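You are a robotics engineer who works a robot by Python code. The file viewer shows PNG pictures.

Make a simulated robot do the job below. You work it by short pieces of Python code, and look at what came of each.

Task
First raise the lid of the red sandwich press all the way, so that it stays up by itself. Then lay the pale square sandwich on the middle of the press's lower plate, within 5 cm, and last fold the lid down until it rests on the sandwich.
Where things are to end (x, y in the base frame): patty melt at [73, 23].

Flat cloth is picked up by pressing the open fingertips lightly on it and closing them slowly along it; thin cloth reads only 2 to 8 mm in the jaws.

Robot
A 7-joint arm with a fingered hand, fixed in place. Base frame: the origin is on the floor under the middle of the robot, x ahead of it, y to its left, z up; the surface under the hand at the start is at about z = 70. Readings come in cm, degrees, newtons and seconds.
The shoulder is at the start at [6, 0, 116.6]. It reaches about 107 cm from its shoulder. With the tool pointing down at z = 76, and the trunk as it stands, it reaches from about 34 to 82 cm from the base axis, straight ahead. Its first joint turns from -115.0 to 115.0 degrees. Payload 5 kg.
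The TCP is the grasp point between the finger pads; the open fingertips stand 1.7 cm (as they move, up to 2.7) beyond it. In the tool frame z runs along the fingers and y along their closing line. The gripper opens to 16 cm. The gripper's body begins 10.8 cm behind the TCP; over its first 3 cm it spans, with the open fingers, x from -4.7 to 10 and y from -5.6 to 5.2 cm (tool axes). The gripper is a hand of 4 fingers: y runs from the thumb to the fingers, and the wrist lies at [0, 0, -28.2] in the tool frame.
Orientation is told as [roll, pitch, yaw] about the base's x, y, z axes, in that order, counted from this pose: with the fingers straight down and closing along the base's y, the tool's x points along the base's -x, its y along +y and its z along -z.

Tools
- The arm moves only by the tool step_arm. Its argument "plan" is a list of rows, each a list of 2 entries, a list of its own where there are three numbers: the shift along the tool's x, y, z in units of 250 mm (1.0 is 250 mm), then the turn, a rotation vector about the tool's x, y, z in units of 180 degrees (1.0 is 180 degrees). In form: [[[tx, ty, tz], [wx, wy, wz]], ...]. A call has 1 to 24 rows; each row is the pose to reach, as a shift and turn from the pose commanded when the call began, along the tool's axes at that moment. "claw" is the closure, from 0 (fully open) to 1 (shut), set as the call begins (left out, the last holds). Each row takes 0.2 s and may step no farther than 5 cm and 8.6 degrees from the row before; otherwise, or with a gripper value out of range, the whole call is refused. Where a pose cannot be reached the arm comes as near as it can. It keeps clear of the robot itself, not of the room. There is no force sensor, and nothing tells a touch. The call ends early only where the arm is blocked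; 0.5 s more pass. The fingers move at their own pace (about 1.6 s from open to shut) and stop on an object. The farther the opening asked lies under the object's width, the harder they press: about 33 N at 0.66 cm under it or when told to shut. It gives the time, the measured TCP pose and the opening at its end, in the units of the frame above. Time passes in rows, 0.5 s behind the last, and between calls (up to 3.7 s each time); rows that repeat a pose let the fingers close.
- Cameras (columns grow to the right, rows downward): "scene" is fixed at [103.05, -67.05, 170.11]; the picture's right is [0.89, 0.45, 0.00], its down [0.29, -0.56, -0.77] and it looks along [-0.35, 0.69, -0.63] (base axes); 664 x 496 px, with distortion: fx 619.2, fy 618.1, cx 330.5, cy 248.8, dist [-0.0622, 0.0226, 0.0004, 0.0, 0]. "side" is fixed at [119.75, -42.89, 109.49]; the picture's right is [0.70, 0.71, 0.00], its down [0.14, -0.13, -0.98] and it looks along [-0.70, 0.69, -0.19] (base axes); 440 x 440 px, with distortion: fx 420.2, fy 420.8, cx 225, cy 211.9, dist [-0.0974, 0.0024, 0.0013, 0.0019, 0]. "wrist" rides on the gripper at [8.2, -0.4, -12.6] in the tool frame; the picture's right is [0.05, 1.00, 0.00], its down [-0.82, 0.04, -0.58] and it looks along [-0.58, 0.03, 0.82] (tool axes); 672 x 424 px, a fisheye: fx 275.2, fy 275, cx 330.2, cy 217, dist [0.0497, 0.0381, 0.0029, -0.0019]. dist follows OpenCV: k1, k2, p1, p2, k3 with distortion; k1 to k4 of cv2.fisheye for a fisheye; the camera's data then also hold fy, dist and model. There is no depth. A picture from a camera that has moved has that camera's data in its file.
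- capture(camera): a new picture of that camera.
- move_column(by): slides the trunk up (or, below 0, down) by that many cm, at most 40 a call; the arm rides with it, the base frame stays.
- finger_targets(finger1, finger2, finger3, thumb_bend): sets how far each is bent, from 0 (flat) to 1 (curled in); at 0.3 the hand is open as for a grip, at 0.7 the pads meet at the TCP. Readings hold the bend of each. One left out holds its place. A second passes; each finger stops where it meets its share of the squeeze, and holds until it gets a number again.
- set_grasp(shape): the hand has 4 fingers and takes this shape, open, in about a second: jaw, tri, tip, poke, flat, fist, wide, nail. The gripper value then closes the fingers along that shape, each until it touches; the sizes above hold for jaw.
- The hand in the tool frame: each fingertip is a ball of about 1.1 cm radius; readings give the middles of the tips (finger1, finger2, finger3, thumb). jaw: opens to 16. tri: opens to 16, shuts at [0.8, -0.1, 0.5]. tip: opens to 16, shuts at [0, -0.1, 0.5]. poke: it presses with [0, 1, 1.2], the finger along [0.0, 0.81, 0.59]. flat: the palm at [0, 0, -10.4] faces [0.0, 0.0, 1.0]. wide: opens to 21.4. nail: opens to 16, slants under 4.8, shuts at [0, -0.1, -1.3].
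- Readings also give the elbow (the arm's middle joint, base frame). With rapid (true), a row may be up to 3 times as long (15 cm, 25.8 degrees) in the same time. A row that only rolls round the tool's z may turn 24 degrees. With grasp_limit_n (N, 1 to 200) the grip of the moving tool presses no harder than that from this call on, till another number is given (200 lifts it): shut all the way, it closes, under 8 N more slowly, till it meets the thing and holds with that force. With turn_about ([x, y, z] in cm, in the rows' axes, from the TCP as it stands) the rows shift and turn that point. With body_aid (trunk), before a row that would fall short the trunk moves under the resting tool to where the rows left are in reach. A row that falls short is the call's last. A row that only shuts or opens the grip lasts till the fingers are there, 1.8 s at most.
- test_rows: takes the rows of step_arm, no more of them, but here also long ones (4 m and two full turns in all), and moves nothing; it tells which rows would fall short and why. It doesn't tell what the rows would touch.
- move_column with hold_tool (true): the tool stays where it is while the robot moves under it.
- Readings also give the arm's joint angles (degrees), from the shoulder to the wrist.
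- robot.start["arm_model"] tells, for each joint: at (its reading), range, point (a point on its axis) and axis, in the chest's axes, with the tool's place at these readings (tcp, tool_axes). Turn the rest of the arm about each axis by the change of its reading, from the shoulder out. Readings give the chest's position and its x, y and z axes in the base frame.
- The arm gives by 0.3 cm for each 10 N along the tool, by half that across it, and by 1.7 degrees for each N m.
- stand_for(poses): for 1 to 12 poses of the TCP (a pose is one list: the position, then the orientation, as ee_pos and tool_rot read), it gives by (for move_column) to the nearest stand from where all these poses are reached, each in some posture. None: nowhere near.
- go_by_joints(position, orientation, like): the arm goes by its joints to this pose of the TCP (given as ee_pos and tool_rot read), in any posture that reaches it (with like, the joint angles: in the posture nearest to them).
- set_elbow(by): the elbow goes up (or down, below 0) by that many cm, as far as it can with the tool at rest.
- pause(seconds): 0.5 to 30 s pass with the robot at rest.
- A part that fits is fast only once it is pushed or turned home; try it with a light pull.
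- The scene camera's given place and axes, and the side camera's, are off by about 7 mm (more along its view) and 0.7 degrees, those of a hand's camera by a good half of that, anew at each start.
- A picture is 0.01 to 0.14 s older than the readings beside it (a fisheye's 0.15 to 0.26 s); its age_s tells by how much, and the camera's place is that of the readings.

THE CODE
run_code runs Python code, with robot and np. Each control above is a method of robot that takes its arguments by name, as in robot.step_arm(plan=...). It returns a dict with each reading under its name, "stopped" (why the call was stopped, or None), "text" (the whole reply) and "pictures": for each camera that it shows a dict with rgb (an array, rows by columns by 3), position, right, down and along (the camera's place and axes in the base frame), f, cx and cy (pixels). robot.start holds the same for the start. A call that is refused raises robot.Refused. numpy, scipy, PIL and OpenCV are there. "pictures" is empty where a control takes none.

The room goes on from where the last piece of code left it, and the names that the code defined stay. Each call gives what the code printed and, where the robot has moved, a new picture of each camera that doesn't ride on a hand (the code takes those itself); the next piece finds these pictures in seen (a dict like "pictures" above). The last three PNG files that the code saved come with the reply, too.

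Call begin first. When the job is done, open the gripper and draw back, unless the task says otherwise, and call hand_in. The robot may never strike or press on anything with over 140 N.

Request:
begin()

```text
The code runs in /workdir/runs/start0.
t: 0.0
ee_pos: [48.8, 24.13, 123.28]
tool_rot: [0.0, -0.1, 0.0]
width: 16.01
shape: jaw
bend: [0.3, 0.3, 0.3, 0.3]
fingertips: [[3.0, 9.01, 0.73], [-0.04, 8.93, 0.66], [-2.91, 8.99, 0.77], [0.05, -9.19, 0.44]]
joint angles: [-27.8, 8.7, 1.8, 91.0, -29.4, 96.2, -89.5]
elbow: [14.49, 4.73, 154.18]
trunk travel left (down, up): [-77.5, 21.5]
chest position: [0.12, -0.04, 116.57]
chest axes: [[1.0, 0.0004, 0.0], [-0.0004, 1.0, -0.0001], [0.0, 0.0001, 1.0]]
at 0 s; pictures: scene, side
```

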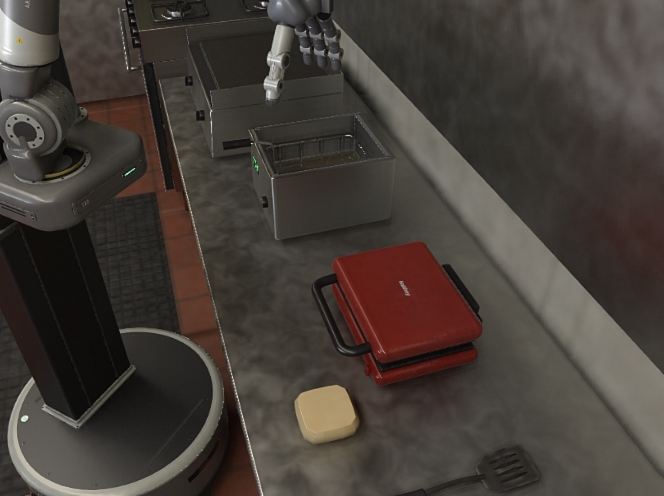

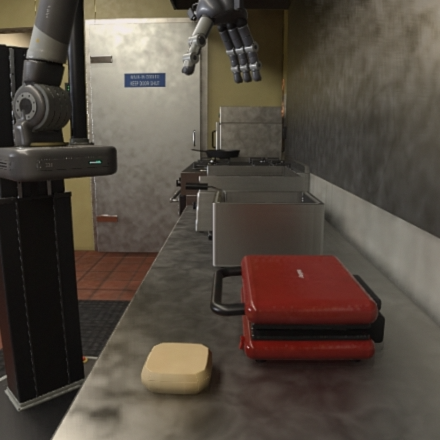

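```python
import cv2, json
from PIL import Image
s=robot.start
for k,v in s.items():
    if k not in('pictures','text'): print(k,v)
for k,p in s['pictures'].items():
    print(k,{a:b for a,b in p.items() if a!='rgb'})
def save(img,name,box=None,sc=1):
    im=Image.fromarray(img)
    if box: im=im.crop(box)
    im=im.resize((int(im.width*sc),int(im.height*sc)),Image.LANCZOS); im.save(name)
save(s['pictures']['scene']['rgb'],'a.png',(270,220,520,470),4)
save(s['pictures']['side']['rgb'],'b.png',(120,220,410,420),4)
w=robot.capture(camera='wrist')
print(w['text'])
p=w['pictures']['wrist'];print({a:b for a,b in p.items() if a!='rgb'})
save(p['rgb'],'c.png',None,2)
```

```text
stopped None
t 0.0
ee_pos [48.8, 24.13, 123.28]
tool_rot [0.0, -0.1, 0.0]
width 16.01
shape jaw
bend [0.3, 0.3, 0.3, 0.3]
fingertips [[3.0, 9.01, 0.73], [-0.04, 8.93, 0.66], [-2.91, 8.99, 0.77], [0.05, -9.19, 0.44]]
joint angles [-27.8, 8.7, 1.8, 91.0, -29.4, 96.2, -89.5]
elbow [14.49, 4.73, 154.18]
trunk travel left (down, up) [-77.5, 21.5]
chest position [0.12, -0.04, 116.57]
chest axes [[1.0, 0.0004, 0.0], [-0.0004, 1.0, -0.0001], [0.0, 0.0001, 1.0]]
arm_model {'at': [-27.82, 8.72, 1.79, 90.99, -29.43, 96.24, -89.55], 'range': [[-112.0, 112.0], [-18.0, 155.0], [-147.0, 147.0], [2.0, 147.0], [-164.0, 164.0], [-164.0, 164.0], [-172.0, 172.0]], 'point': [[6.0, -0.01, -9.99], [6.0, -0.01, 0.01], [7.55, 0.81, 11.48], [14.58, 4.65, 37.65], [25.95, 11.09, 39.43], [48.85, 24.12, 34.92], [48.85, 24.12, 27.92]], 'axis': [[0.0, 0.0001, -1.0], [-0.4667, 0.8844, 0.0001], [0.1341, 0.0707, 0.9884], [-0.4937, 0.8696, 0.0048], [0.8568, 0.4874, -0.1686], [-0.0072, 0.866, -0.5], [0.0, 0.0002, -1.0]], 'slides': [False, False, False, False, False, False, False], 'tcp': [48.85, 24.13, 6.75], 'tool_axes': [[-1.0, -0.0004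, 0.0], [-0.0004, 1.0, 0.0002], [0.0, 0.0002, -1.0]]}
scene {'position': array([103.05, -67.05, 170.11]), 'right': array([0.8908, 0.4545, 0.    ]), 'down': array([ 0.2875, -0.5634, -0.7745]), 'along': array([-0.352 ,  0.6899, -0.6325]), 'f': 619.2, 'cx': 330.5, 'cy': 248.8, 'fy': 618.1, 'dist': array([-0.0622,  0.0226,  0.0004,  0.    ,  0.    ]), 'model': 'radial', 'age_s': 0.051}
wrist {'position': array([ 40.67,  23.77, 135.74]), 'right': array([-5.280e-02,  9.986e-01,  9.000e-04]), 'down': array([0.8158, 0.0426, 0.5768]), 'along': array([ 0.576 ,  0.0312, -0.8168]), 'f': 275.2, 'cx': 330.2, 'cy': 217.0, 'fy': 275.0, 'dist': array([ 0.0497,  0.0381,  0.0029, -0.0019]), 'model': 'fisheye', 'age_s': 0.211}
side {'position': array([119.75, -42.89, 109.49]), 'right': array([0.6994, 0.7147, 0.    ]), 'down': array([ 0.135 , -0.1321, -0.982 ]), 'along': array([-0.7018,  0.6869, -0.1888]), 'f': 420.2, 'cx': 225.0, 'cy': 211.9, 'fy': 420.8, 'dist': array([-0.0974,  0.0024,  0.0013,  0.0019,  0.    ]), 'model': 'radial', 'age_s': 0.033}
taken
{'position': array([ 40.67,  23.77, 135.74]), 'right': array([-5.280e-02,  9.986e-01,  9.000e-04]), 'down': array([0.8158, 0.0426, 0.5768]), 'along': array([ 0.576 ,  0.0312, -0.8168]), 'f': 275.2, 'cx': 330.2, 'cy': 217.0, 'fy': 275.0, 'dist': array([ 0.0497,  0.0381,  0.0029, -0.0019]), 'model': 'fisheye', 'age_s': 0.211}
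at 0 s; pictures: a.png, b.png, c.png
```

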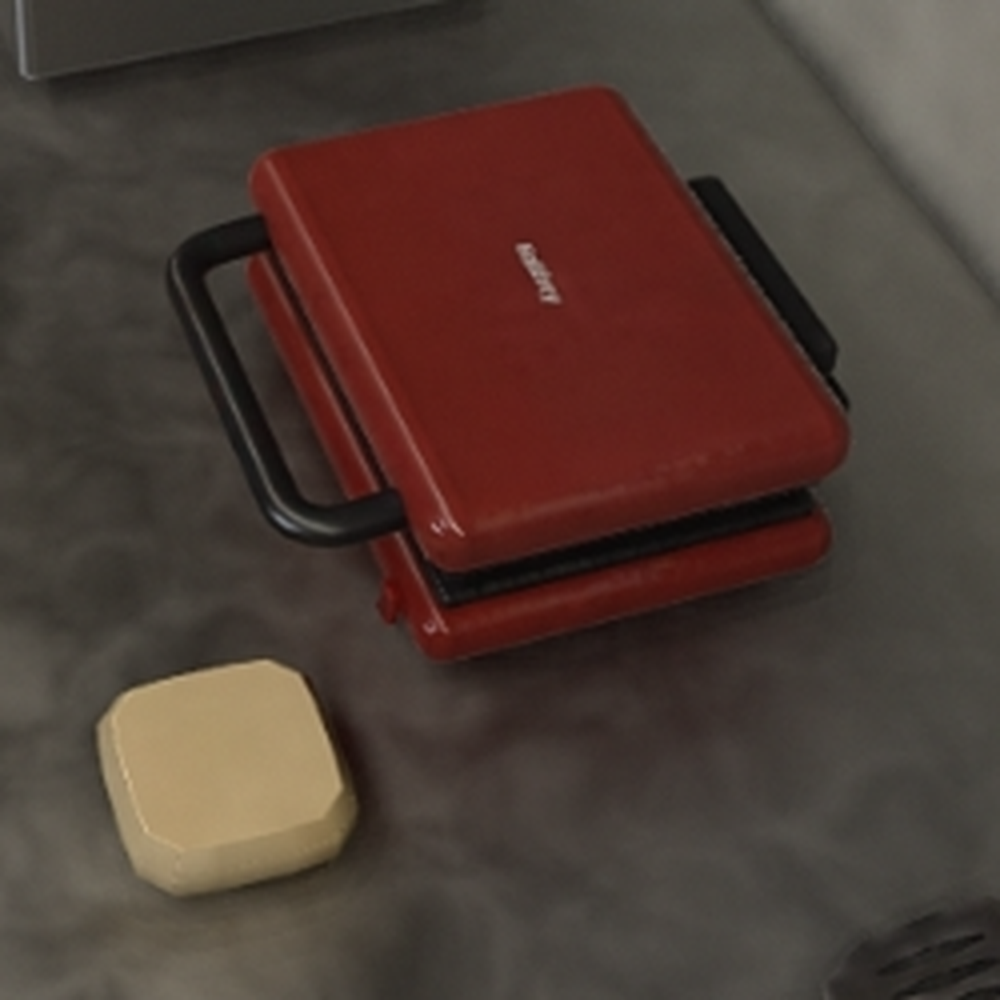

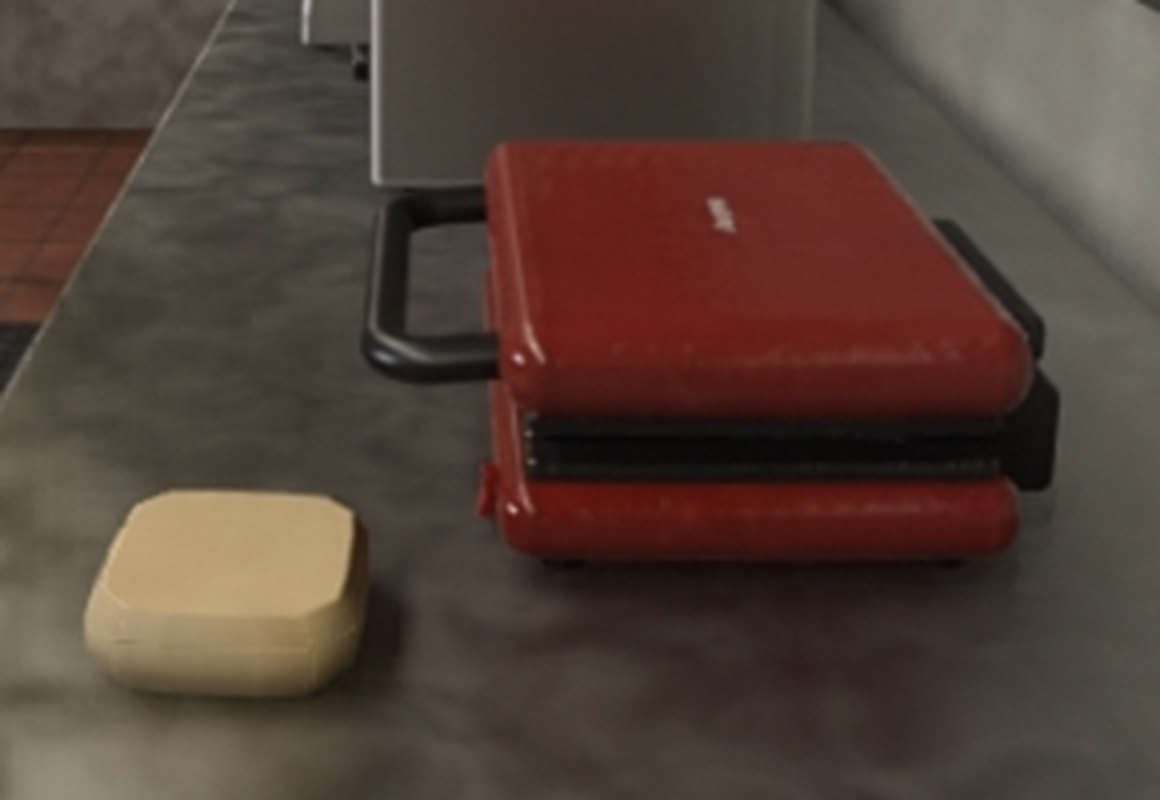

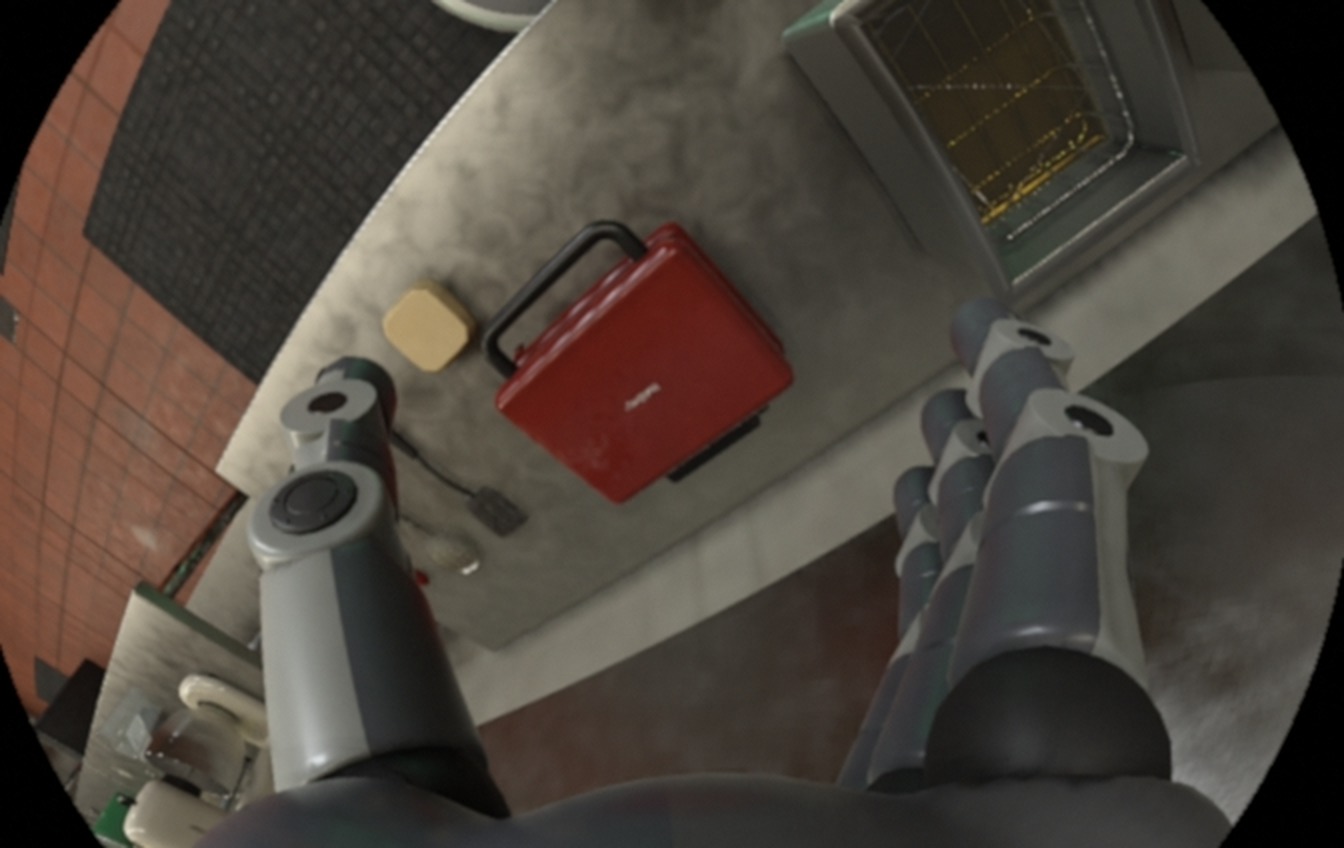

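```python
from scipy.spatial.transform import Rotation as Rot
np.set_printoptions(precision=2,suppress=True)
def K(p): return np.array([[p['f'],0,p['cx']],[0,p['fy'],p['cy']],[0,0,1.]])
def RC(p): return np.array([p['right'],p['down'],p['along']])
def ray(p,uv):
    pt=np.array([[uv]],float)
    if p['model']=='fisheye': n=cv2.fisheye.undistortPoints(pt,K(p),np.array(p['dist'],float))[0,0]
    else: n=cv2.undistortPoints(pt,K(p),np.array(p['dist'],float))[0,0]
    d=RC(p).T@np.array([n[0],n[1],1]); return np.array(p['position']),d/np.linalg.norm(d)
def proj(p,X):
    X=np.atleast_2d(np.array(X,float)); c=(X-p['position'])@RC(p).T
    if p['model']=='fisheye':
        r=np.hypot(c[:,0],c[:,1]); th=np.arctan2(r,c[:,2]); k=p['dist']
        td=th*(1+k[0]*th**2+k[1]*th**4+k[2]*th**6+k[3]*th**8)
        return np.c_[p['f']*td*c[:,0]/r+p['cx'],p['fy']*td*c[:,1]/r+p['cy']]
    return cv2.projectPoints(c,np.zeros(3),np.zeros(3),K(p),np.array(p['dist'],float))[0][:,0]
def onz(p,uv,z):
    o,d=ray(p,uv); return o+d*(z-o[2])/d[2]
def tri(*obs):
    A=np.zeros((3,3));b=np.zeros(3);rs=[ray(p,uv) for p,uv in obs]
    for o,d in rs:
        M=np.eye(3)-np.outer(d,d);A+=M;b+=M@o
    X=np.linalg.solve(A,b)
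    return X,np.array([np.linalg.norm(np.cross(X-o,d)) for o,d in rs])
SC0=s['pictures']['scene'];SD0=s['pictures']['side'];W0=p
a=lambda x,y:(SC0,(270+(x+.5)/4-.5,220+(y+.5)/4-.5))
b=lambda x,y:(SD0,(120+(x+.5)/4-.5,220+(y+.5)/4-.5))
c=lambda x,y:(W0,((x+.5)/2-.5,(y+.5)/2-.5))
print('logo',tri(a(538,273),b(720,215),c(642,397)))
print('sand top',tri(a(228,755),b(232,553),c(425,331)))
print('handle near corner',tri(a(292,517),b(385,355),c(489,342)))
print('handle far corner',tri(a(187,257),b(398,208),c(603,229)))
print('handle near root',tri(a(400,510),b(500,357),c(511,372)))
print('handle far root',tri(a(268,232),b(488,204),c(640,253)))
print('switch',tri(a(388,600),b(487,490),c(521,352)))
print('lid corners',tri(a(452,535),b(535,345),c(505,403)),tri(a(835,415),b(1015,330),c(620,494)),tri(a(610,92),b(855,145),c(786,378)),tri(a(272,158),b(505,147),c(674,238)))
print('hinge top',tri(a(825,350),b(1035,325),c(673,477)),tri(a(708,182),b(943,222),c(757,420)))
print('hinge top',tri(a(825,350),b(1035,325)),tri(a(708,182),b(943,222)))
```

```text
logo (array([73.5 , 23.58, 82.1 ]), array([0.65, 0.45, 0.22]))
sand top (array([70.04, -4.88, 73.53]), array([0.53, 0.26, 0.34]))
handle near corner (array([68.53,  5.34, 78.88]), array([0.56, 0.53, 0.13]))
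handle far corner (array([55.16, 18.91, 79.23]), array([0.81, 0.54, 0.36]))
handle near root (array([72.79,  7.95, 79.1 ]), array([0.63, 0.25, 0.5 ]))
handle far root (array([57.92, 22.98, 79.02]), array([0.82, 0.32, 0.63]))
switch (array([72.85,  7.5 , 72.93]), array([0.45, 0.42, 0.06]))
lid corners (array([76.03,  6.87, 80.67]), array([0.35, 0.23, 0.16])) (array([89.97, 21.48, 81.16]), array([0.82, 0.06, 0.86])) (array([70.96, 40.26, 81.35]), array([0.91, 0.23, 0.68])) (array([55.93, 26.53, 81.  ]), array([1.12, 0.18, 0.99]))
hinge top (array([88.  , 28.23, 78.93]), array([0.61, 0.21, 0.42])) (array([78.07, 38.07, 79.09]), array([0.71, 0.38, 0.34]))
hinge top (array([87.92, 28.97, 78.64]), array([0.37, 0.37])) (array([78.02, 38.55, 78.95]), array([0.53, 0.53]))
at 0 s; pictures: none, as the robot has not moved
```

```python
R0=np.diag([-1.,1,-1])
def Rof(rpy): return Rot.from_euler('xyz',rpy,degrees=True).as_matrix()@R0
def rpy(R): return Rot.from_matrix(R@R0.T).as_euler('xyz',degrees=True)
cmd=[np.array(s['ee_pos'],float),Rof([0,0,0])]
last=s
def rel(P,R,base=None):
    p0,r0=base or cmd
    return [list(map(float,r0.T@(np.array(P)-p0)/25)),list(map(float,Rot.from_matrix(r0.T@R).as_rotvec()/np.pi))]
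def interp(p0,r0,p1,r1,ds=3,da=6):
    rv=Rot.from_matrix(r0.T@r1).as_rotvec()
    n=max(1,int(np.ceil(max(np.linalg.norm(p1-p0)/ds,np.degrees(np.linalg.norm(rv))/da))))
    return [(p0+(p1-p0)*i/n,r0@Rot.from_rotvec(rv*i/n).as_matrix()) for i in range(1,n+1)]
def show(r):
    e=np.array(r['ee_pos'])-cmd[0]; ea=np.degrees(Rot.from_matrix(Rof(r['tool_rot'])@cmd[1].T).as_rotvec())
    print('t',r['t'],'pos',r['ee_pos'],'rot',r['tool_rot'],'err',e,ea,'w',r['width'],'stop',r['stopped'],'q',r['joint angles'])
def run(poses,quiet=False,**kw):
    global last
    for i in range(0,len(poses),24):
        ch=poses[i:i+24]
        r=robot.step_arm(plan=[rel(P,R) for P,R in ch],**kw); last=r
        cmd[0],cmd[1]=np.array(ch[-1][0],float),ch[-1][1]
        if r['stopped'] or np.linalg.norm(np.array(r['ee_pos'])-cmd[0])>1.5:
            print('!!',r['text']); show(r); raise RuntimeError('short')
    if not quiet: show(r)
    return r
def go(P,R=None,ds=3,da=6,**kw):
    return run(interp(cmd[0],cmd[1],np.array(P,float),cmd[1] if R is None else R,ds,da),**kw)
def test(poses): 
    r=robot.test_rows(plan=[rel(P,R) for P,R in poses]); print(r['text']); return r
U=np.array([.7071,.7071,0]);V=np.array([-.7071,.7071,0]);Z=np.array([0,0,1.])
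def Rh(phi,sgn):
    f=np.radians(phi); z=np.cos(f)*U-np.sin(f)*Z; y=sgn*(np.sin(f)*U+np.cos(f)*Z)
    z/=np.linalg.norm(z); y/=np.linalg.norm(y)
    return np.c_[np.cross(y,z),y,z]
H=np.array([82,32,77.])
def bar(th): 
    t=np.radians(th); return H+(-28.3*np.cos(t)+2*np.sin(t))*U+(28.3*np.sin(t)+2*np.cos(t))*Z
for sg in(1,-1):
    ps=[(bar(0)+[0,0,25],Rh(70,sg)),(bar(0)-8*Rh(35,sg)[:,2],Rh(35,sg))]+[(bar(t),Rh(35+t*20/110,sg)) for t in range(0,111,10)]
    print(sg,rpy(Rh(35,sg)));test(ps)
```

```text
1 [ 55.   0. -45.]
would fall short: row 14 (row 14: the arm is stretched; short by 0.5 cm and 0.0 degrees; the last pose is in reach with the trunk moved by 5.0 cm; with body_aid the robot looks for a place from which the rows are in reach)
fingertips at the last pose, as now bent (base frame): [[93.6, 47.8, 107.6], [95.7, 45.7, 107.6], [97.8, 43.6, 107.6], [85.1, 35.0, 97.4]]
-1 [-55.   0. 135.]
would fall short: row 1, 2, 10, 11, 12, 13, 14 (row 1: joint 7 at its end (1 is at the shoulder); short by 2.7 cm and 13.0 degrees; the last pose is in reach with the trunk moved by 5.0 cm; with body_aid the robot looks for a place from which the rows are in reach)
fingertips at the last pose, as now bent (base frame): [[87.4, 33.1, 97.2], [85.3, 35.3, 97.2], [83.2, 37.4, 97.2], [95.7, 45.7, 107.9]]
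at 0 s; pictures: scene, side
```

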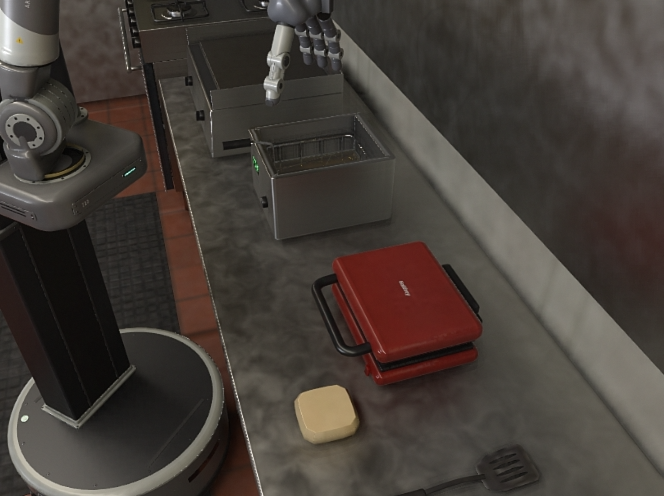

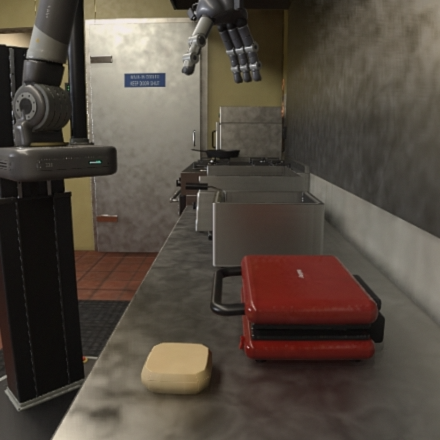

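```python
views=[]
def snap(name=None,sc=2,allc=True):
    robot.pause(seconds=0.5)
    d={}
    for cam in (('wrist','scene','side') if allc else ('wrist',)):
        r=robot.capture(camera=cam); d[cam]=r['pictures'][cam]
    d['r']=robot.pause(seconds=0.5); d['cmd']=(cmd[0].copy(),cmd[1].copy())
    views.append(d)
    if name: save(d['wrist']['rgb'],name,None,sc)
    return d
print('fryer',onz(SC0,(277,240),70),onz(SC0,(392,219),70),tri((SC0,(273,176)),(SD0,(213,205))))
go([62,14,104],Rof([0,0,0])); go([64,14,96],Rof([0,0,0])); snap('a.png')
go([68,0,94],Rof([0,0,45])); snap('b.png')
go([72,22,96],Rof([0,0,45])); snap('c.png')
```

```text
fryer [33.28 39.05 70.  ] [56.4  61.18 70.  ] (array([32.69, 38.67, 89.04]), array([0.96, 0.96]))
t 2.3 pos [62.0, 14.06, 103.98] rot [0.0, 0.0, 0.1] err [ 0.    0.06 -0.02] [0.  0.  0.1] w 16.01 stop None q [-15.1, 28.6, -1.6, 91.9, -18.4, 70.1, -96.1]
t 3.4 pos [63.9, 13.9, 96.03] rot [0.0, 0.0, 0.0] err [-0.1  -0.1   0.03] [0. 0. 0.] w 16.01 stop None q [-14.1, 36.6, -0.8, 91.4, -15.8, 61.0, -93.4]
t 6.4 pos [68.09, -0.1, 94.08] rot [0.1, -0.2, 45.3] err [ 0.09 -0.1   0.08] [ 0.21 -0.07  0.3 ] w 16.01 stop None q [5.8, 41.5, 8.1, 86.4, -23.0, 61.4, -147.6]
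t 9.4 pos [71.97, 21.88, 96.06] rot [0.1, 0.0, 45.0] err [-0.03 -0.12  0.06] [ 0.07  0.07 -0.  ] w 16.01 stop None q [-14.4, 51.0, 7.3, 65.4, -27.5, 75.5, -134.4]
at 10 s; pictures: scene, side, a.png, b.png, c.png
```

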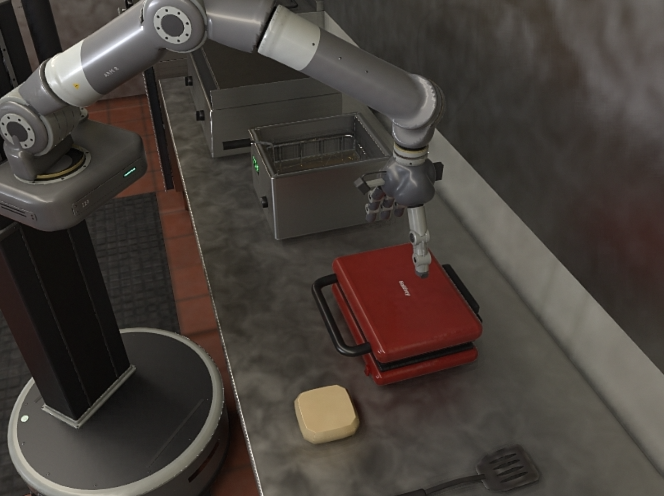

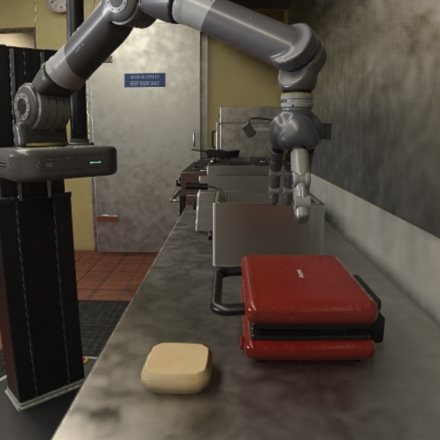

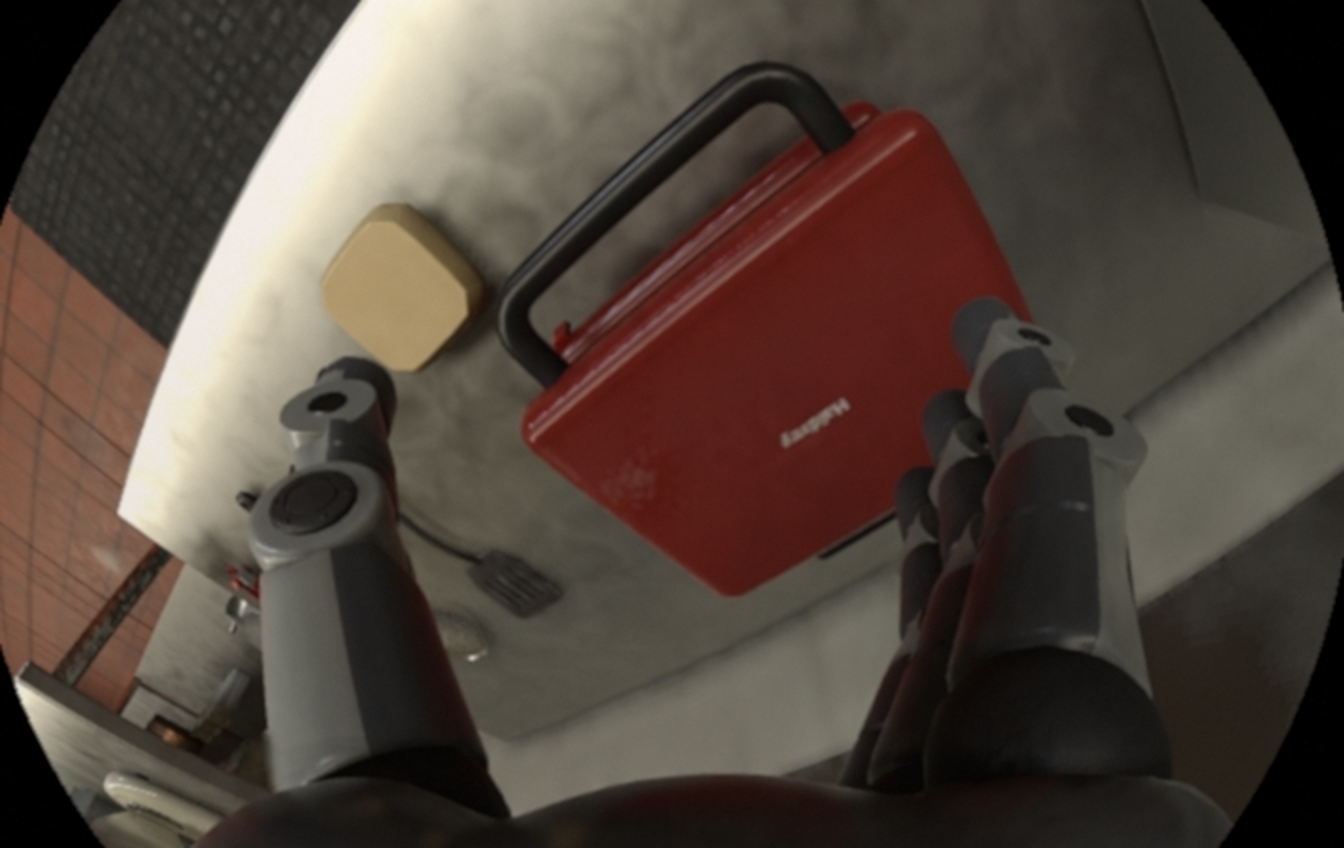

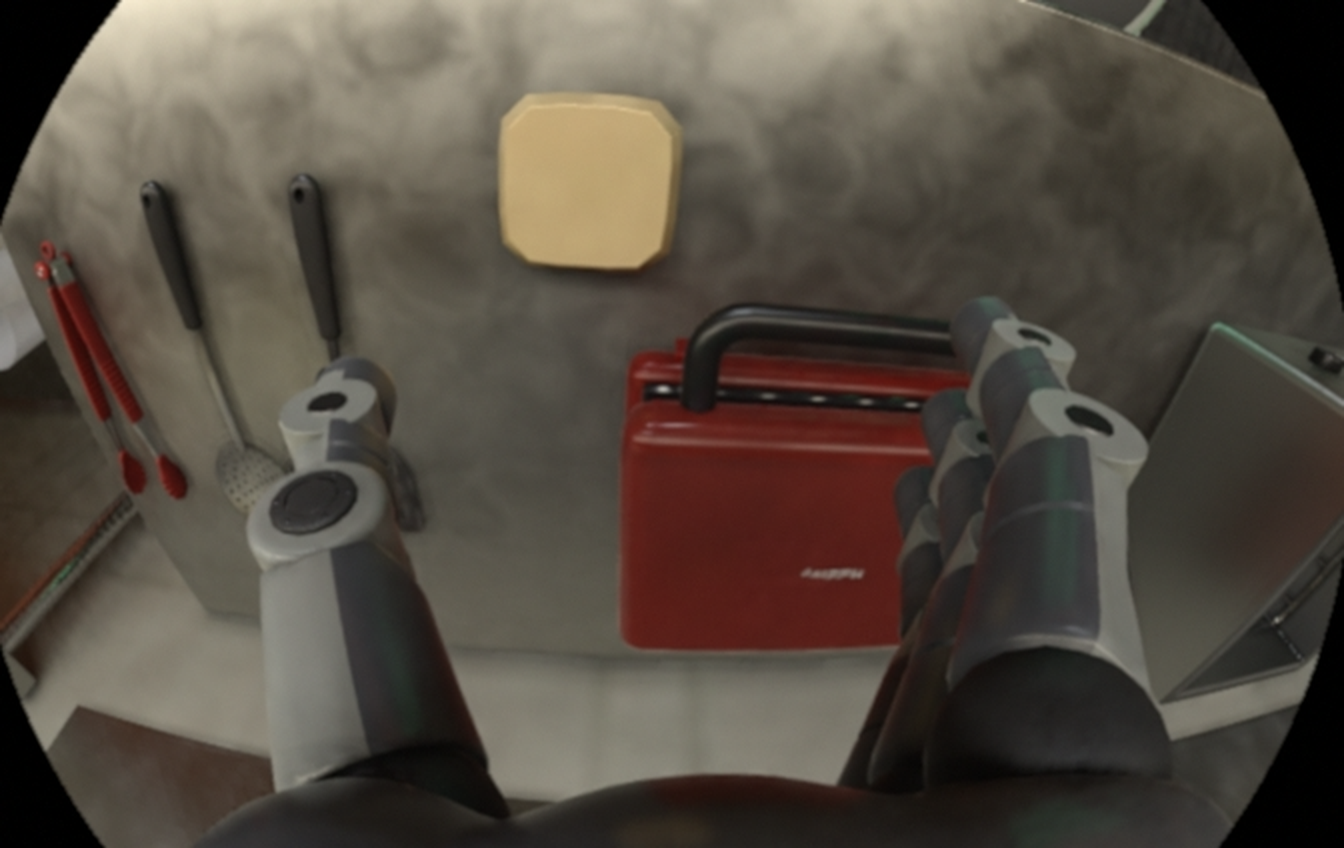

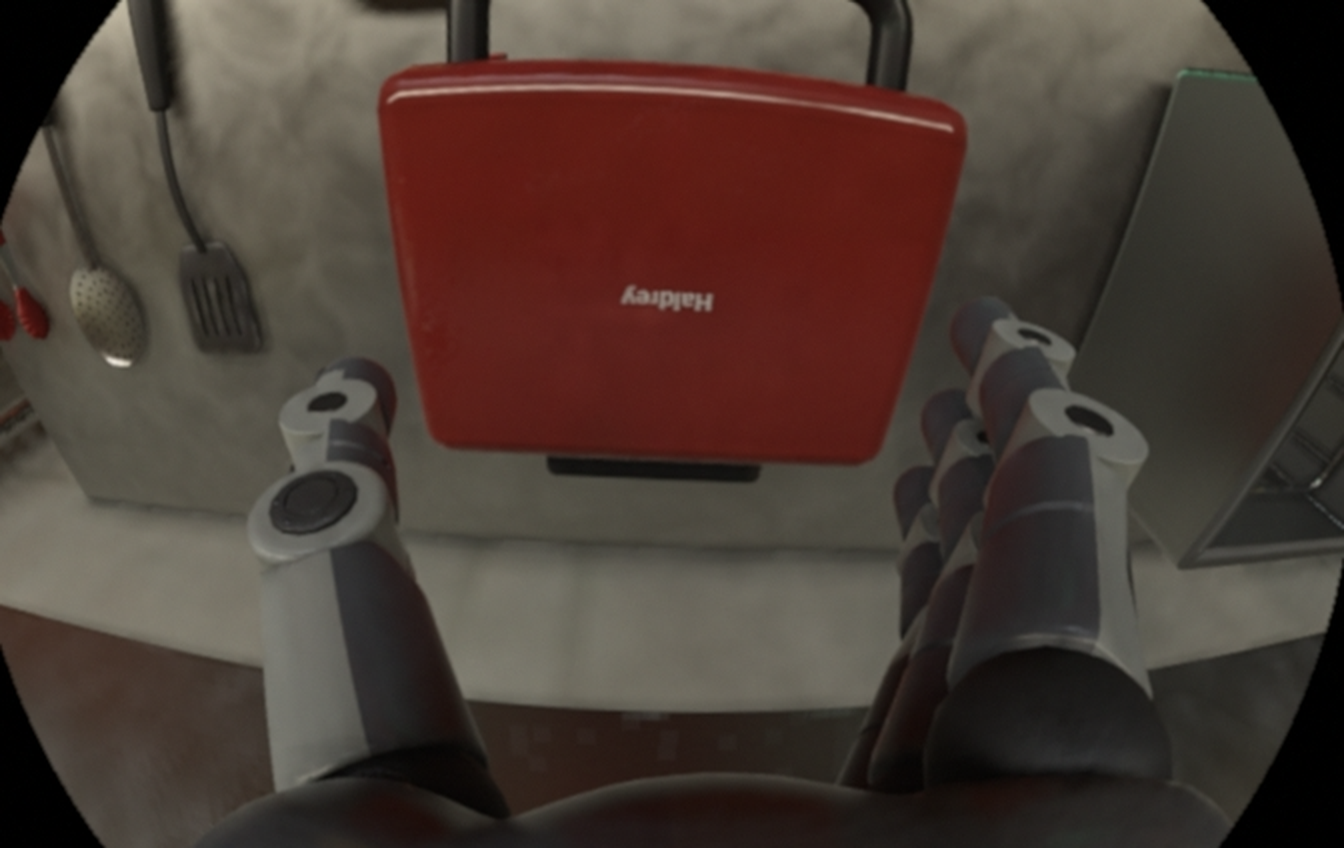

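```python
go([66,16,96],Rh(90,1)); snap('a.png')
go([64,4,92],Rh(90,1)); snap('b.png')
ims=[]
for cl in (0.5,0.7,0.85,1.0):
    r=run([tuple(cmd)]*3,claw=cl,quiet=True); d=snap()
    print(cl,d['r']['width'],d['r']['bend'],d['r']['fingertips'])
    uv=proj(d['side'],cmd[0])[0].astype(int)
    ims.append(np.array(Image.fromarray(d['side']['rgb']).crop((uv[0]-45,uv[1]-110,uv[0]+45,uv[1]+25)).resize((450,675),Image.LANCZOS)))
save(np.hstack(ims),'c.png')
```

```text
t 13.9 pos [66.02, 15.98, 96.14] rot [-0.2, 0.1, -45.3] err [ 0.02 -0.02  0.14] [-0.07  0.21 -0.3 ] w 16.01 stop None q [-23.4, 40.4, -12.3, 85.6, -7.9, 64.7, -53.9]
t 16.3 pos [63.88, 4.05, 92.15] rot [0.0, 0.3, -45.1] err [-0.12  0.05  0.15] [ 0.21  0.21 -0.1 ] w 16.01 stop None q [-12.5, 38.6, -11.4, 95.7, -4.6, 54.6, -62.6]
0.5 7.88 [0.5, 0.5, 0.5, 0.5] [[3.06, 5.01, 0.61], [-0.01, 5.05, 0.6], [-3.0, 5.0, 0.64], [0.07, -5.2, 0.4]]
0.7 4.94 [0.58, 0.58, 0.58, 0.58] [[3.01, 3.4, 0.66], [0.03, 3.4, 0.61], [-2.92, 3.41, 0.63], [0.04, -3.69, 0.33]]
0.85 2.34 [0.64, 0.64, 0.64, 0.64] [[2.93, 2.23, 0.63], [0.02, 2.24, 0.61], [-3.02, 2.19, 0.55], [0.0, -2.45, 0.39]]
1.0 0.0 [0.76, 0.69, 0.76, 0.71] [[2.95, -0.52, 0.06], [0.01, 1.25, 0.66], [-2.95, -0.52, 0.11], [-0.02, -0.44, 0.17]]
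at 32 s; pictures: scene, side, a.png, b.png, c.png
```

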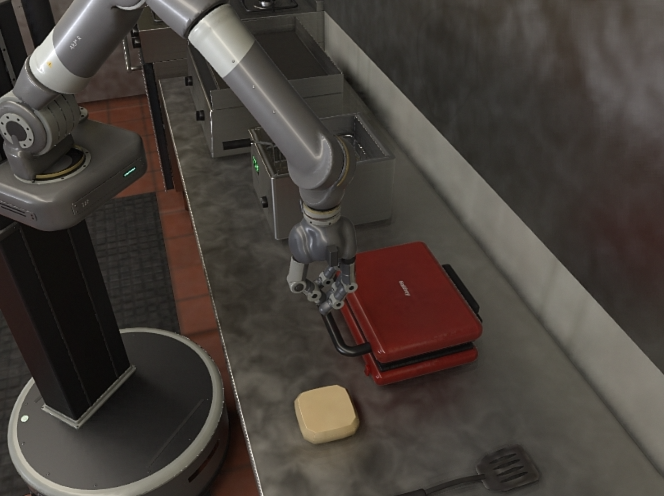

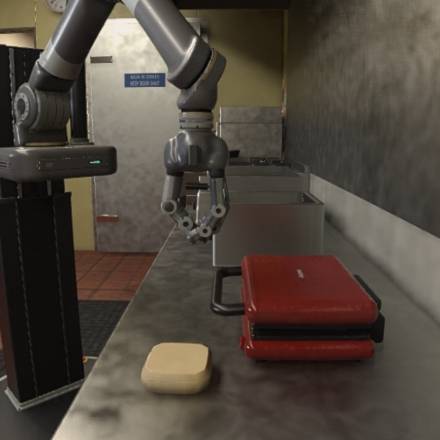

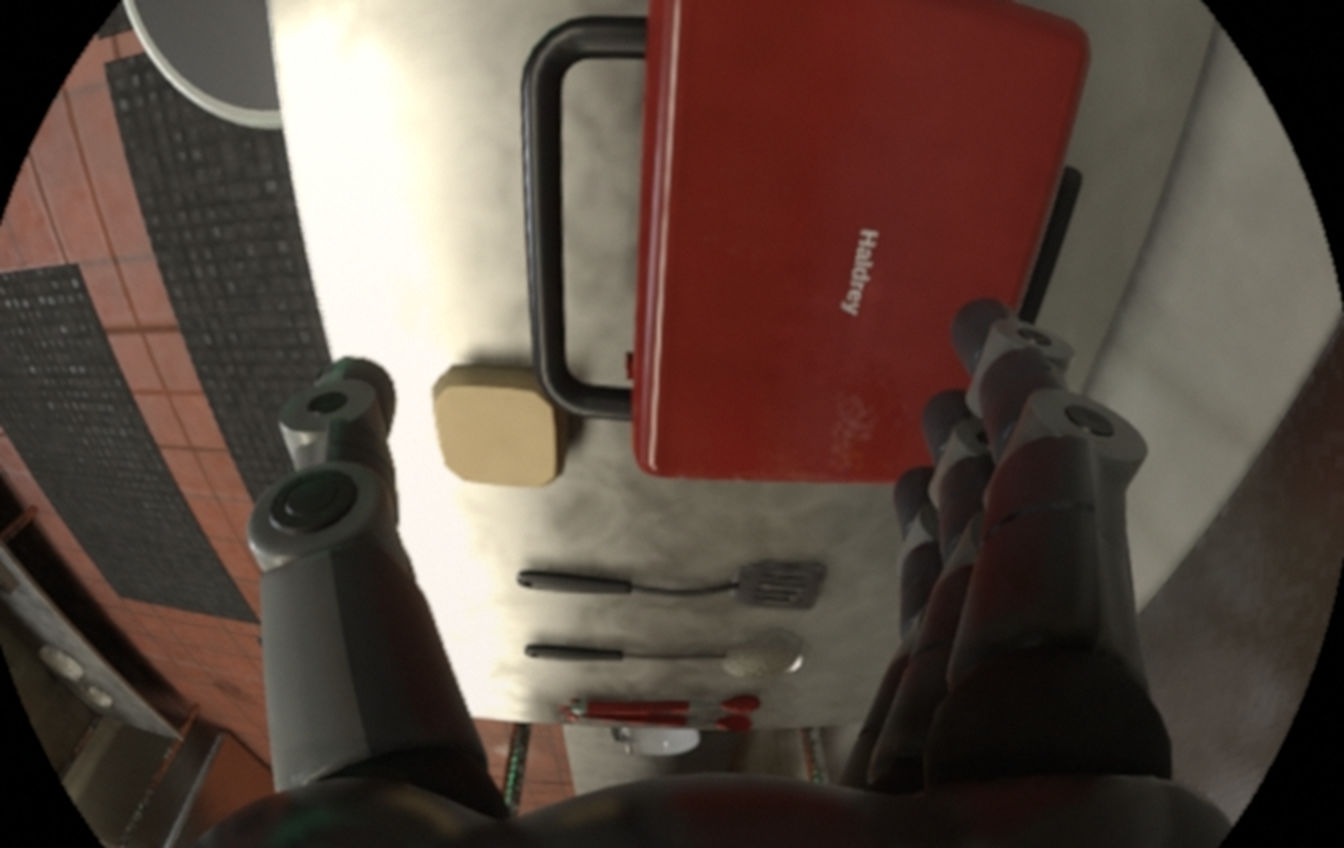

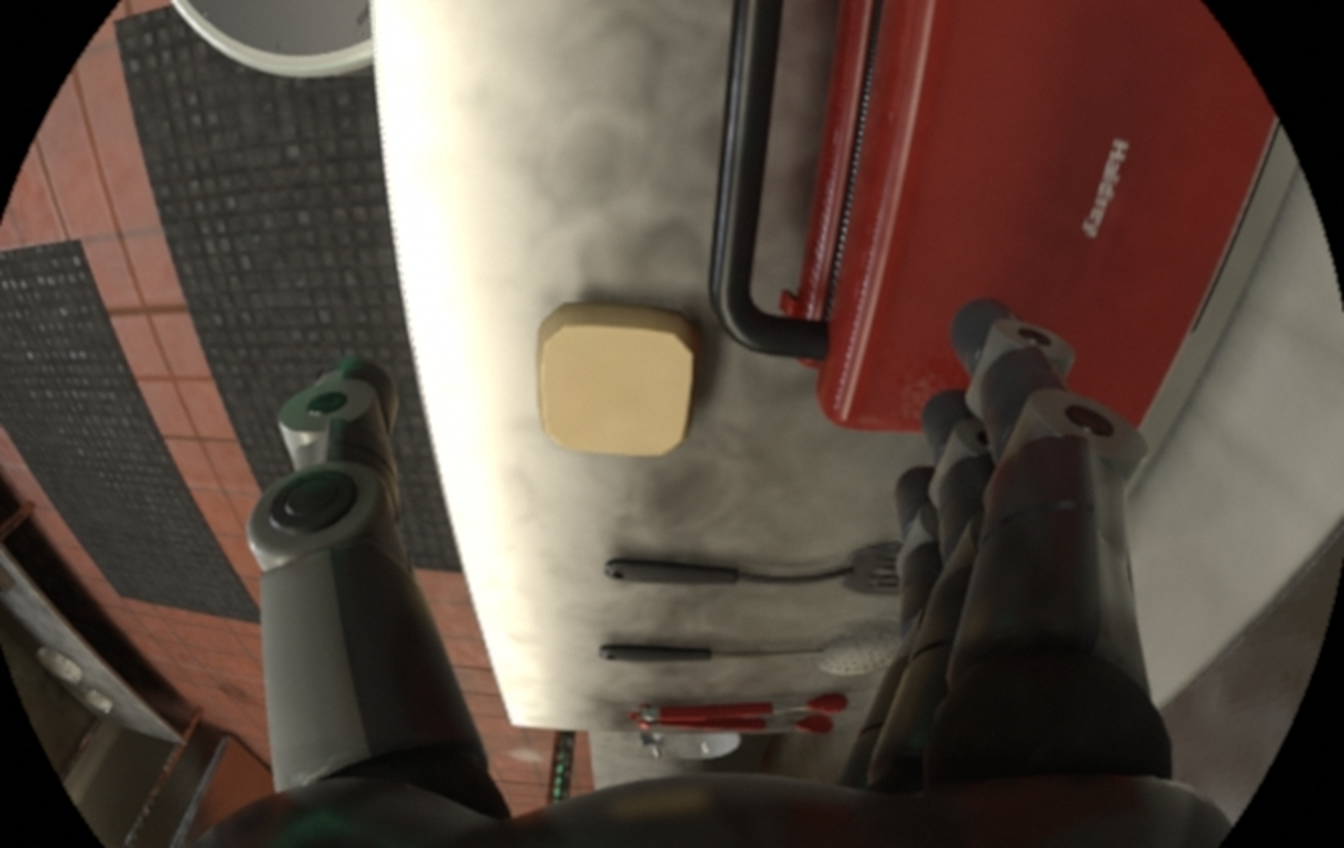

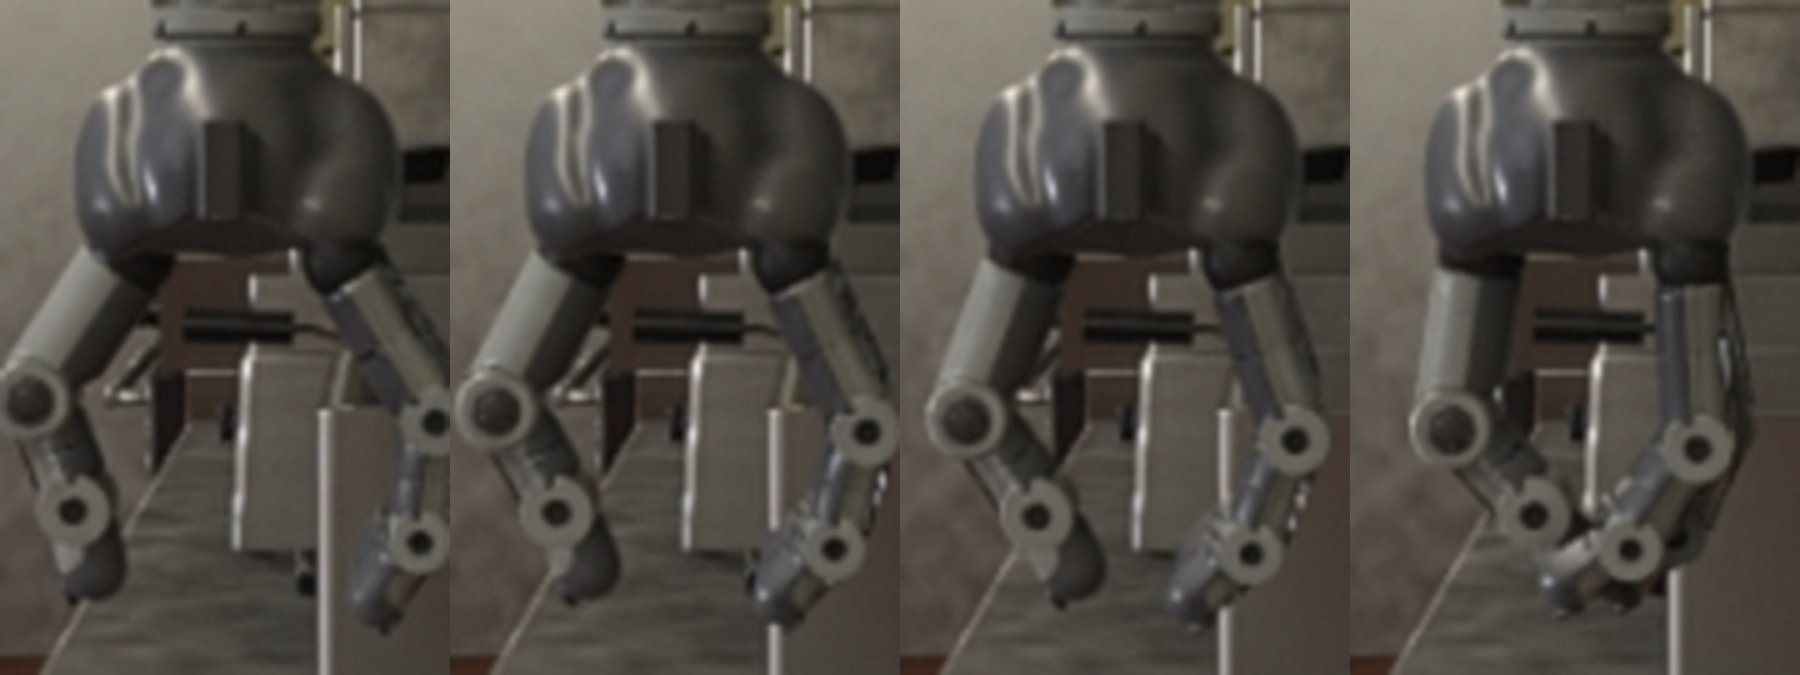

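```python
run([tuple(cmd)]*3,claw=0.7)
from scipy.optimize import least_squares
def toolpose(r): return np.array(r['ee_pos'],float),Rof(r['tool_rot'])
Wv=[dict(wrist=W0,r=s)]+views[:5]
for d in Wv:
    P,R=toolpose(d['r']); print(R.T@(d['wrist']['position']-P),(R.T@RC(d['wrist']).T)[:,2]*100)
C0=np.array([73,23,0.])
def uvz(X): 
    X=np.array(X,float)-C0; return np.stack([X@U,X@V,X[...,2]],-1)
def xyz(u,v,z): return C0+np.multiply.outer(u,U)+np.multiply.outer(v,V)+np.multiply.outer(z,Z)
def ortho(p,z,ur=(-40,30),vr=(-60,35),res=0.15):
    uu,vv=np.meshgrid(np.arange(*ur,res),np.arange(vr[1],vr[0],-res))
    X=xyz(uu.ravel(),vv.ravel(),np.full(uu.size,z))
    q=proj(p,X).astype(np.float32).reshape(uu.shape+(2,))
    return cv2.remap(p['rgb'],q[...,0],q[...,1],cv2.INTER_CUBIC)
os_=[ortho(d['wrist'],70) for d in Wv]+[ortho(SC0,70),ortho(SD0,70)]
save(np.vstack([np.hstack(os_[:4]),np.hstack(os_[4:])]),'a.png')
```

```text
t 35.9 pos [63.89, 4.05, 92.16] rot [-0.3, 0.1, -45.1] err [-0.11  0.05  0.16] [-0.14  0.28 -0.1 ] w 4.82 stop None q [-12.6, 38.7, -11.5, 95.6, -4.8, 54.7, -62.5]
[  8.11  -0.36 -12.47] [-57.46   3.12  81.78]
[  8.06  -0.53 -12.57] [-57.54   3.05  81.73]
[  8.22  -0.57 -12.5 ] [-57.75   3.17  81.59]
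[  8.27  -0.43 -12.61] [-57.7    2.76  81.63]
[  8.07  -0.44 -12.42] [-57.5    3.08  81.76]
[  8.13  -0.37 -12.59] [-57.75   3.07  81.57]
at 36 s; pictures: scene, side, a.png
```

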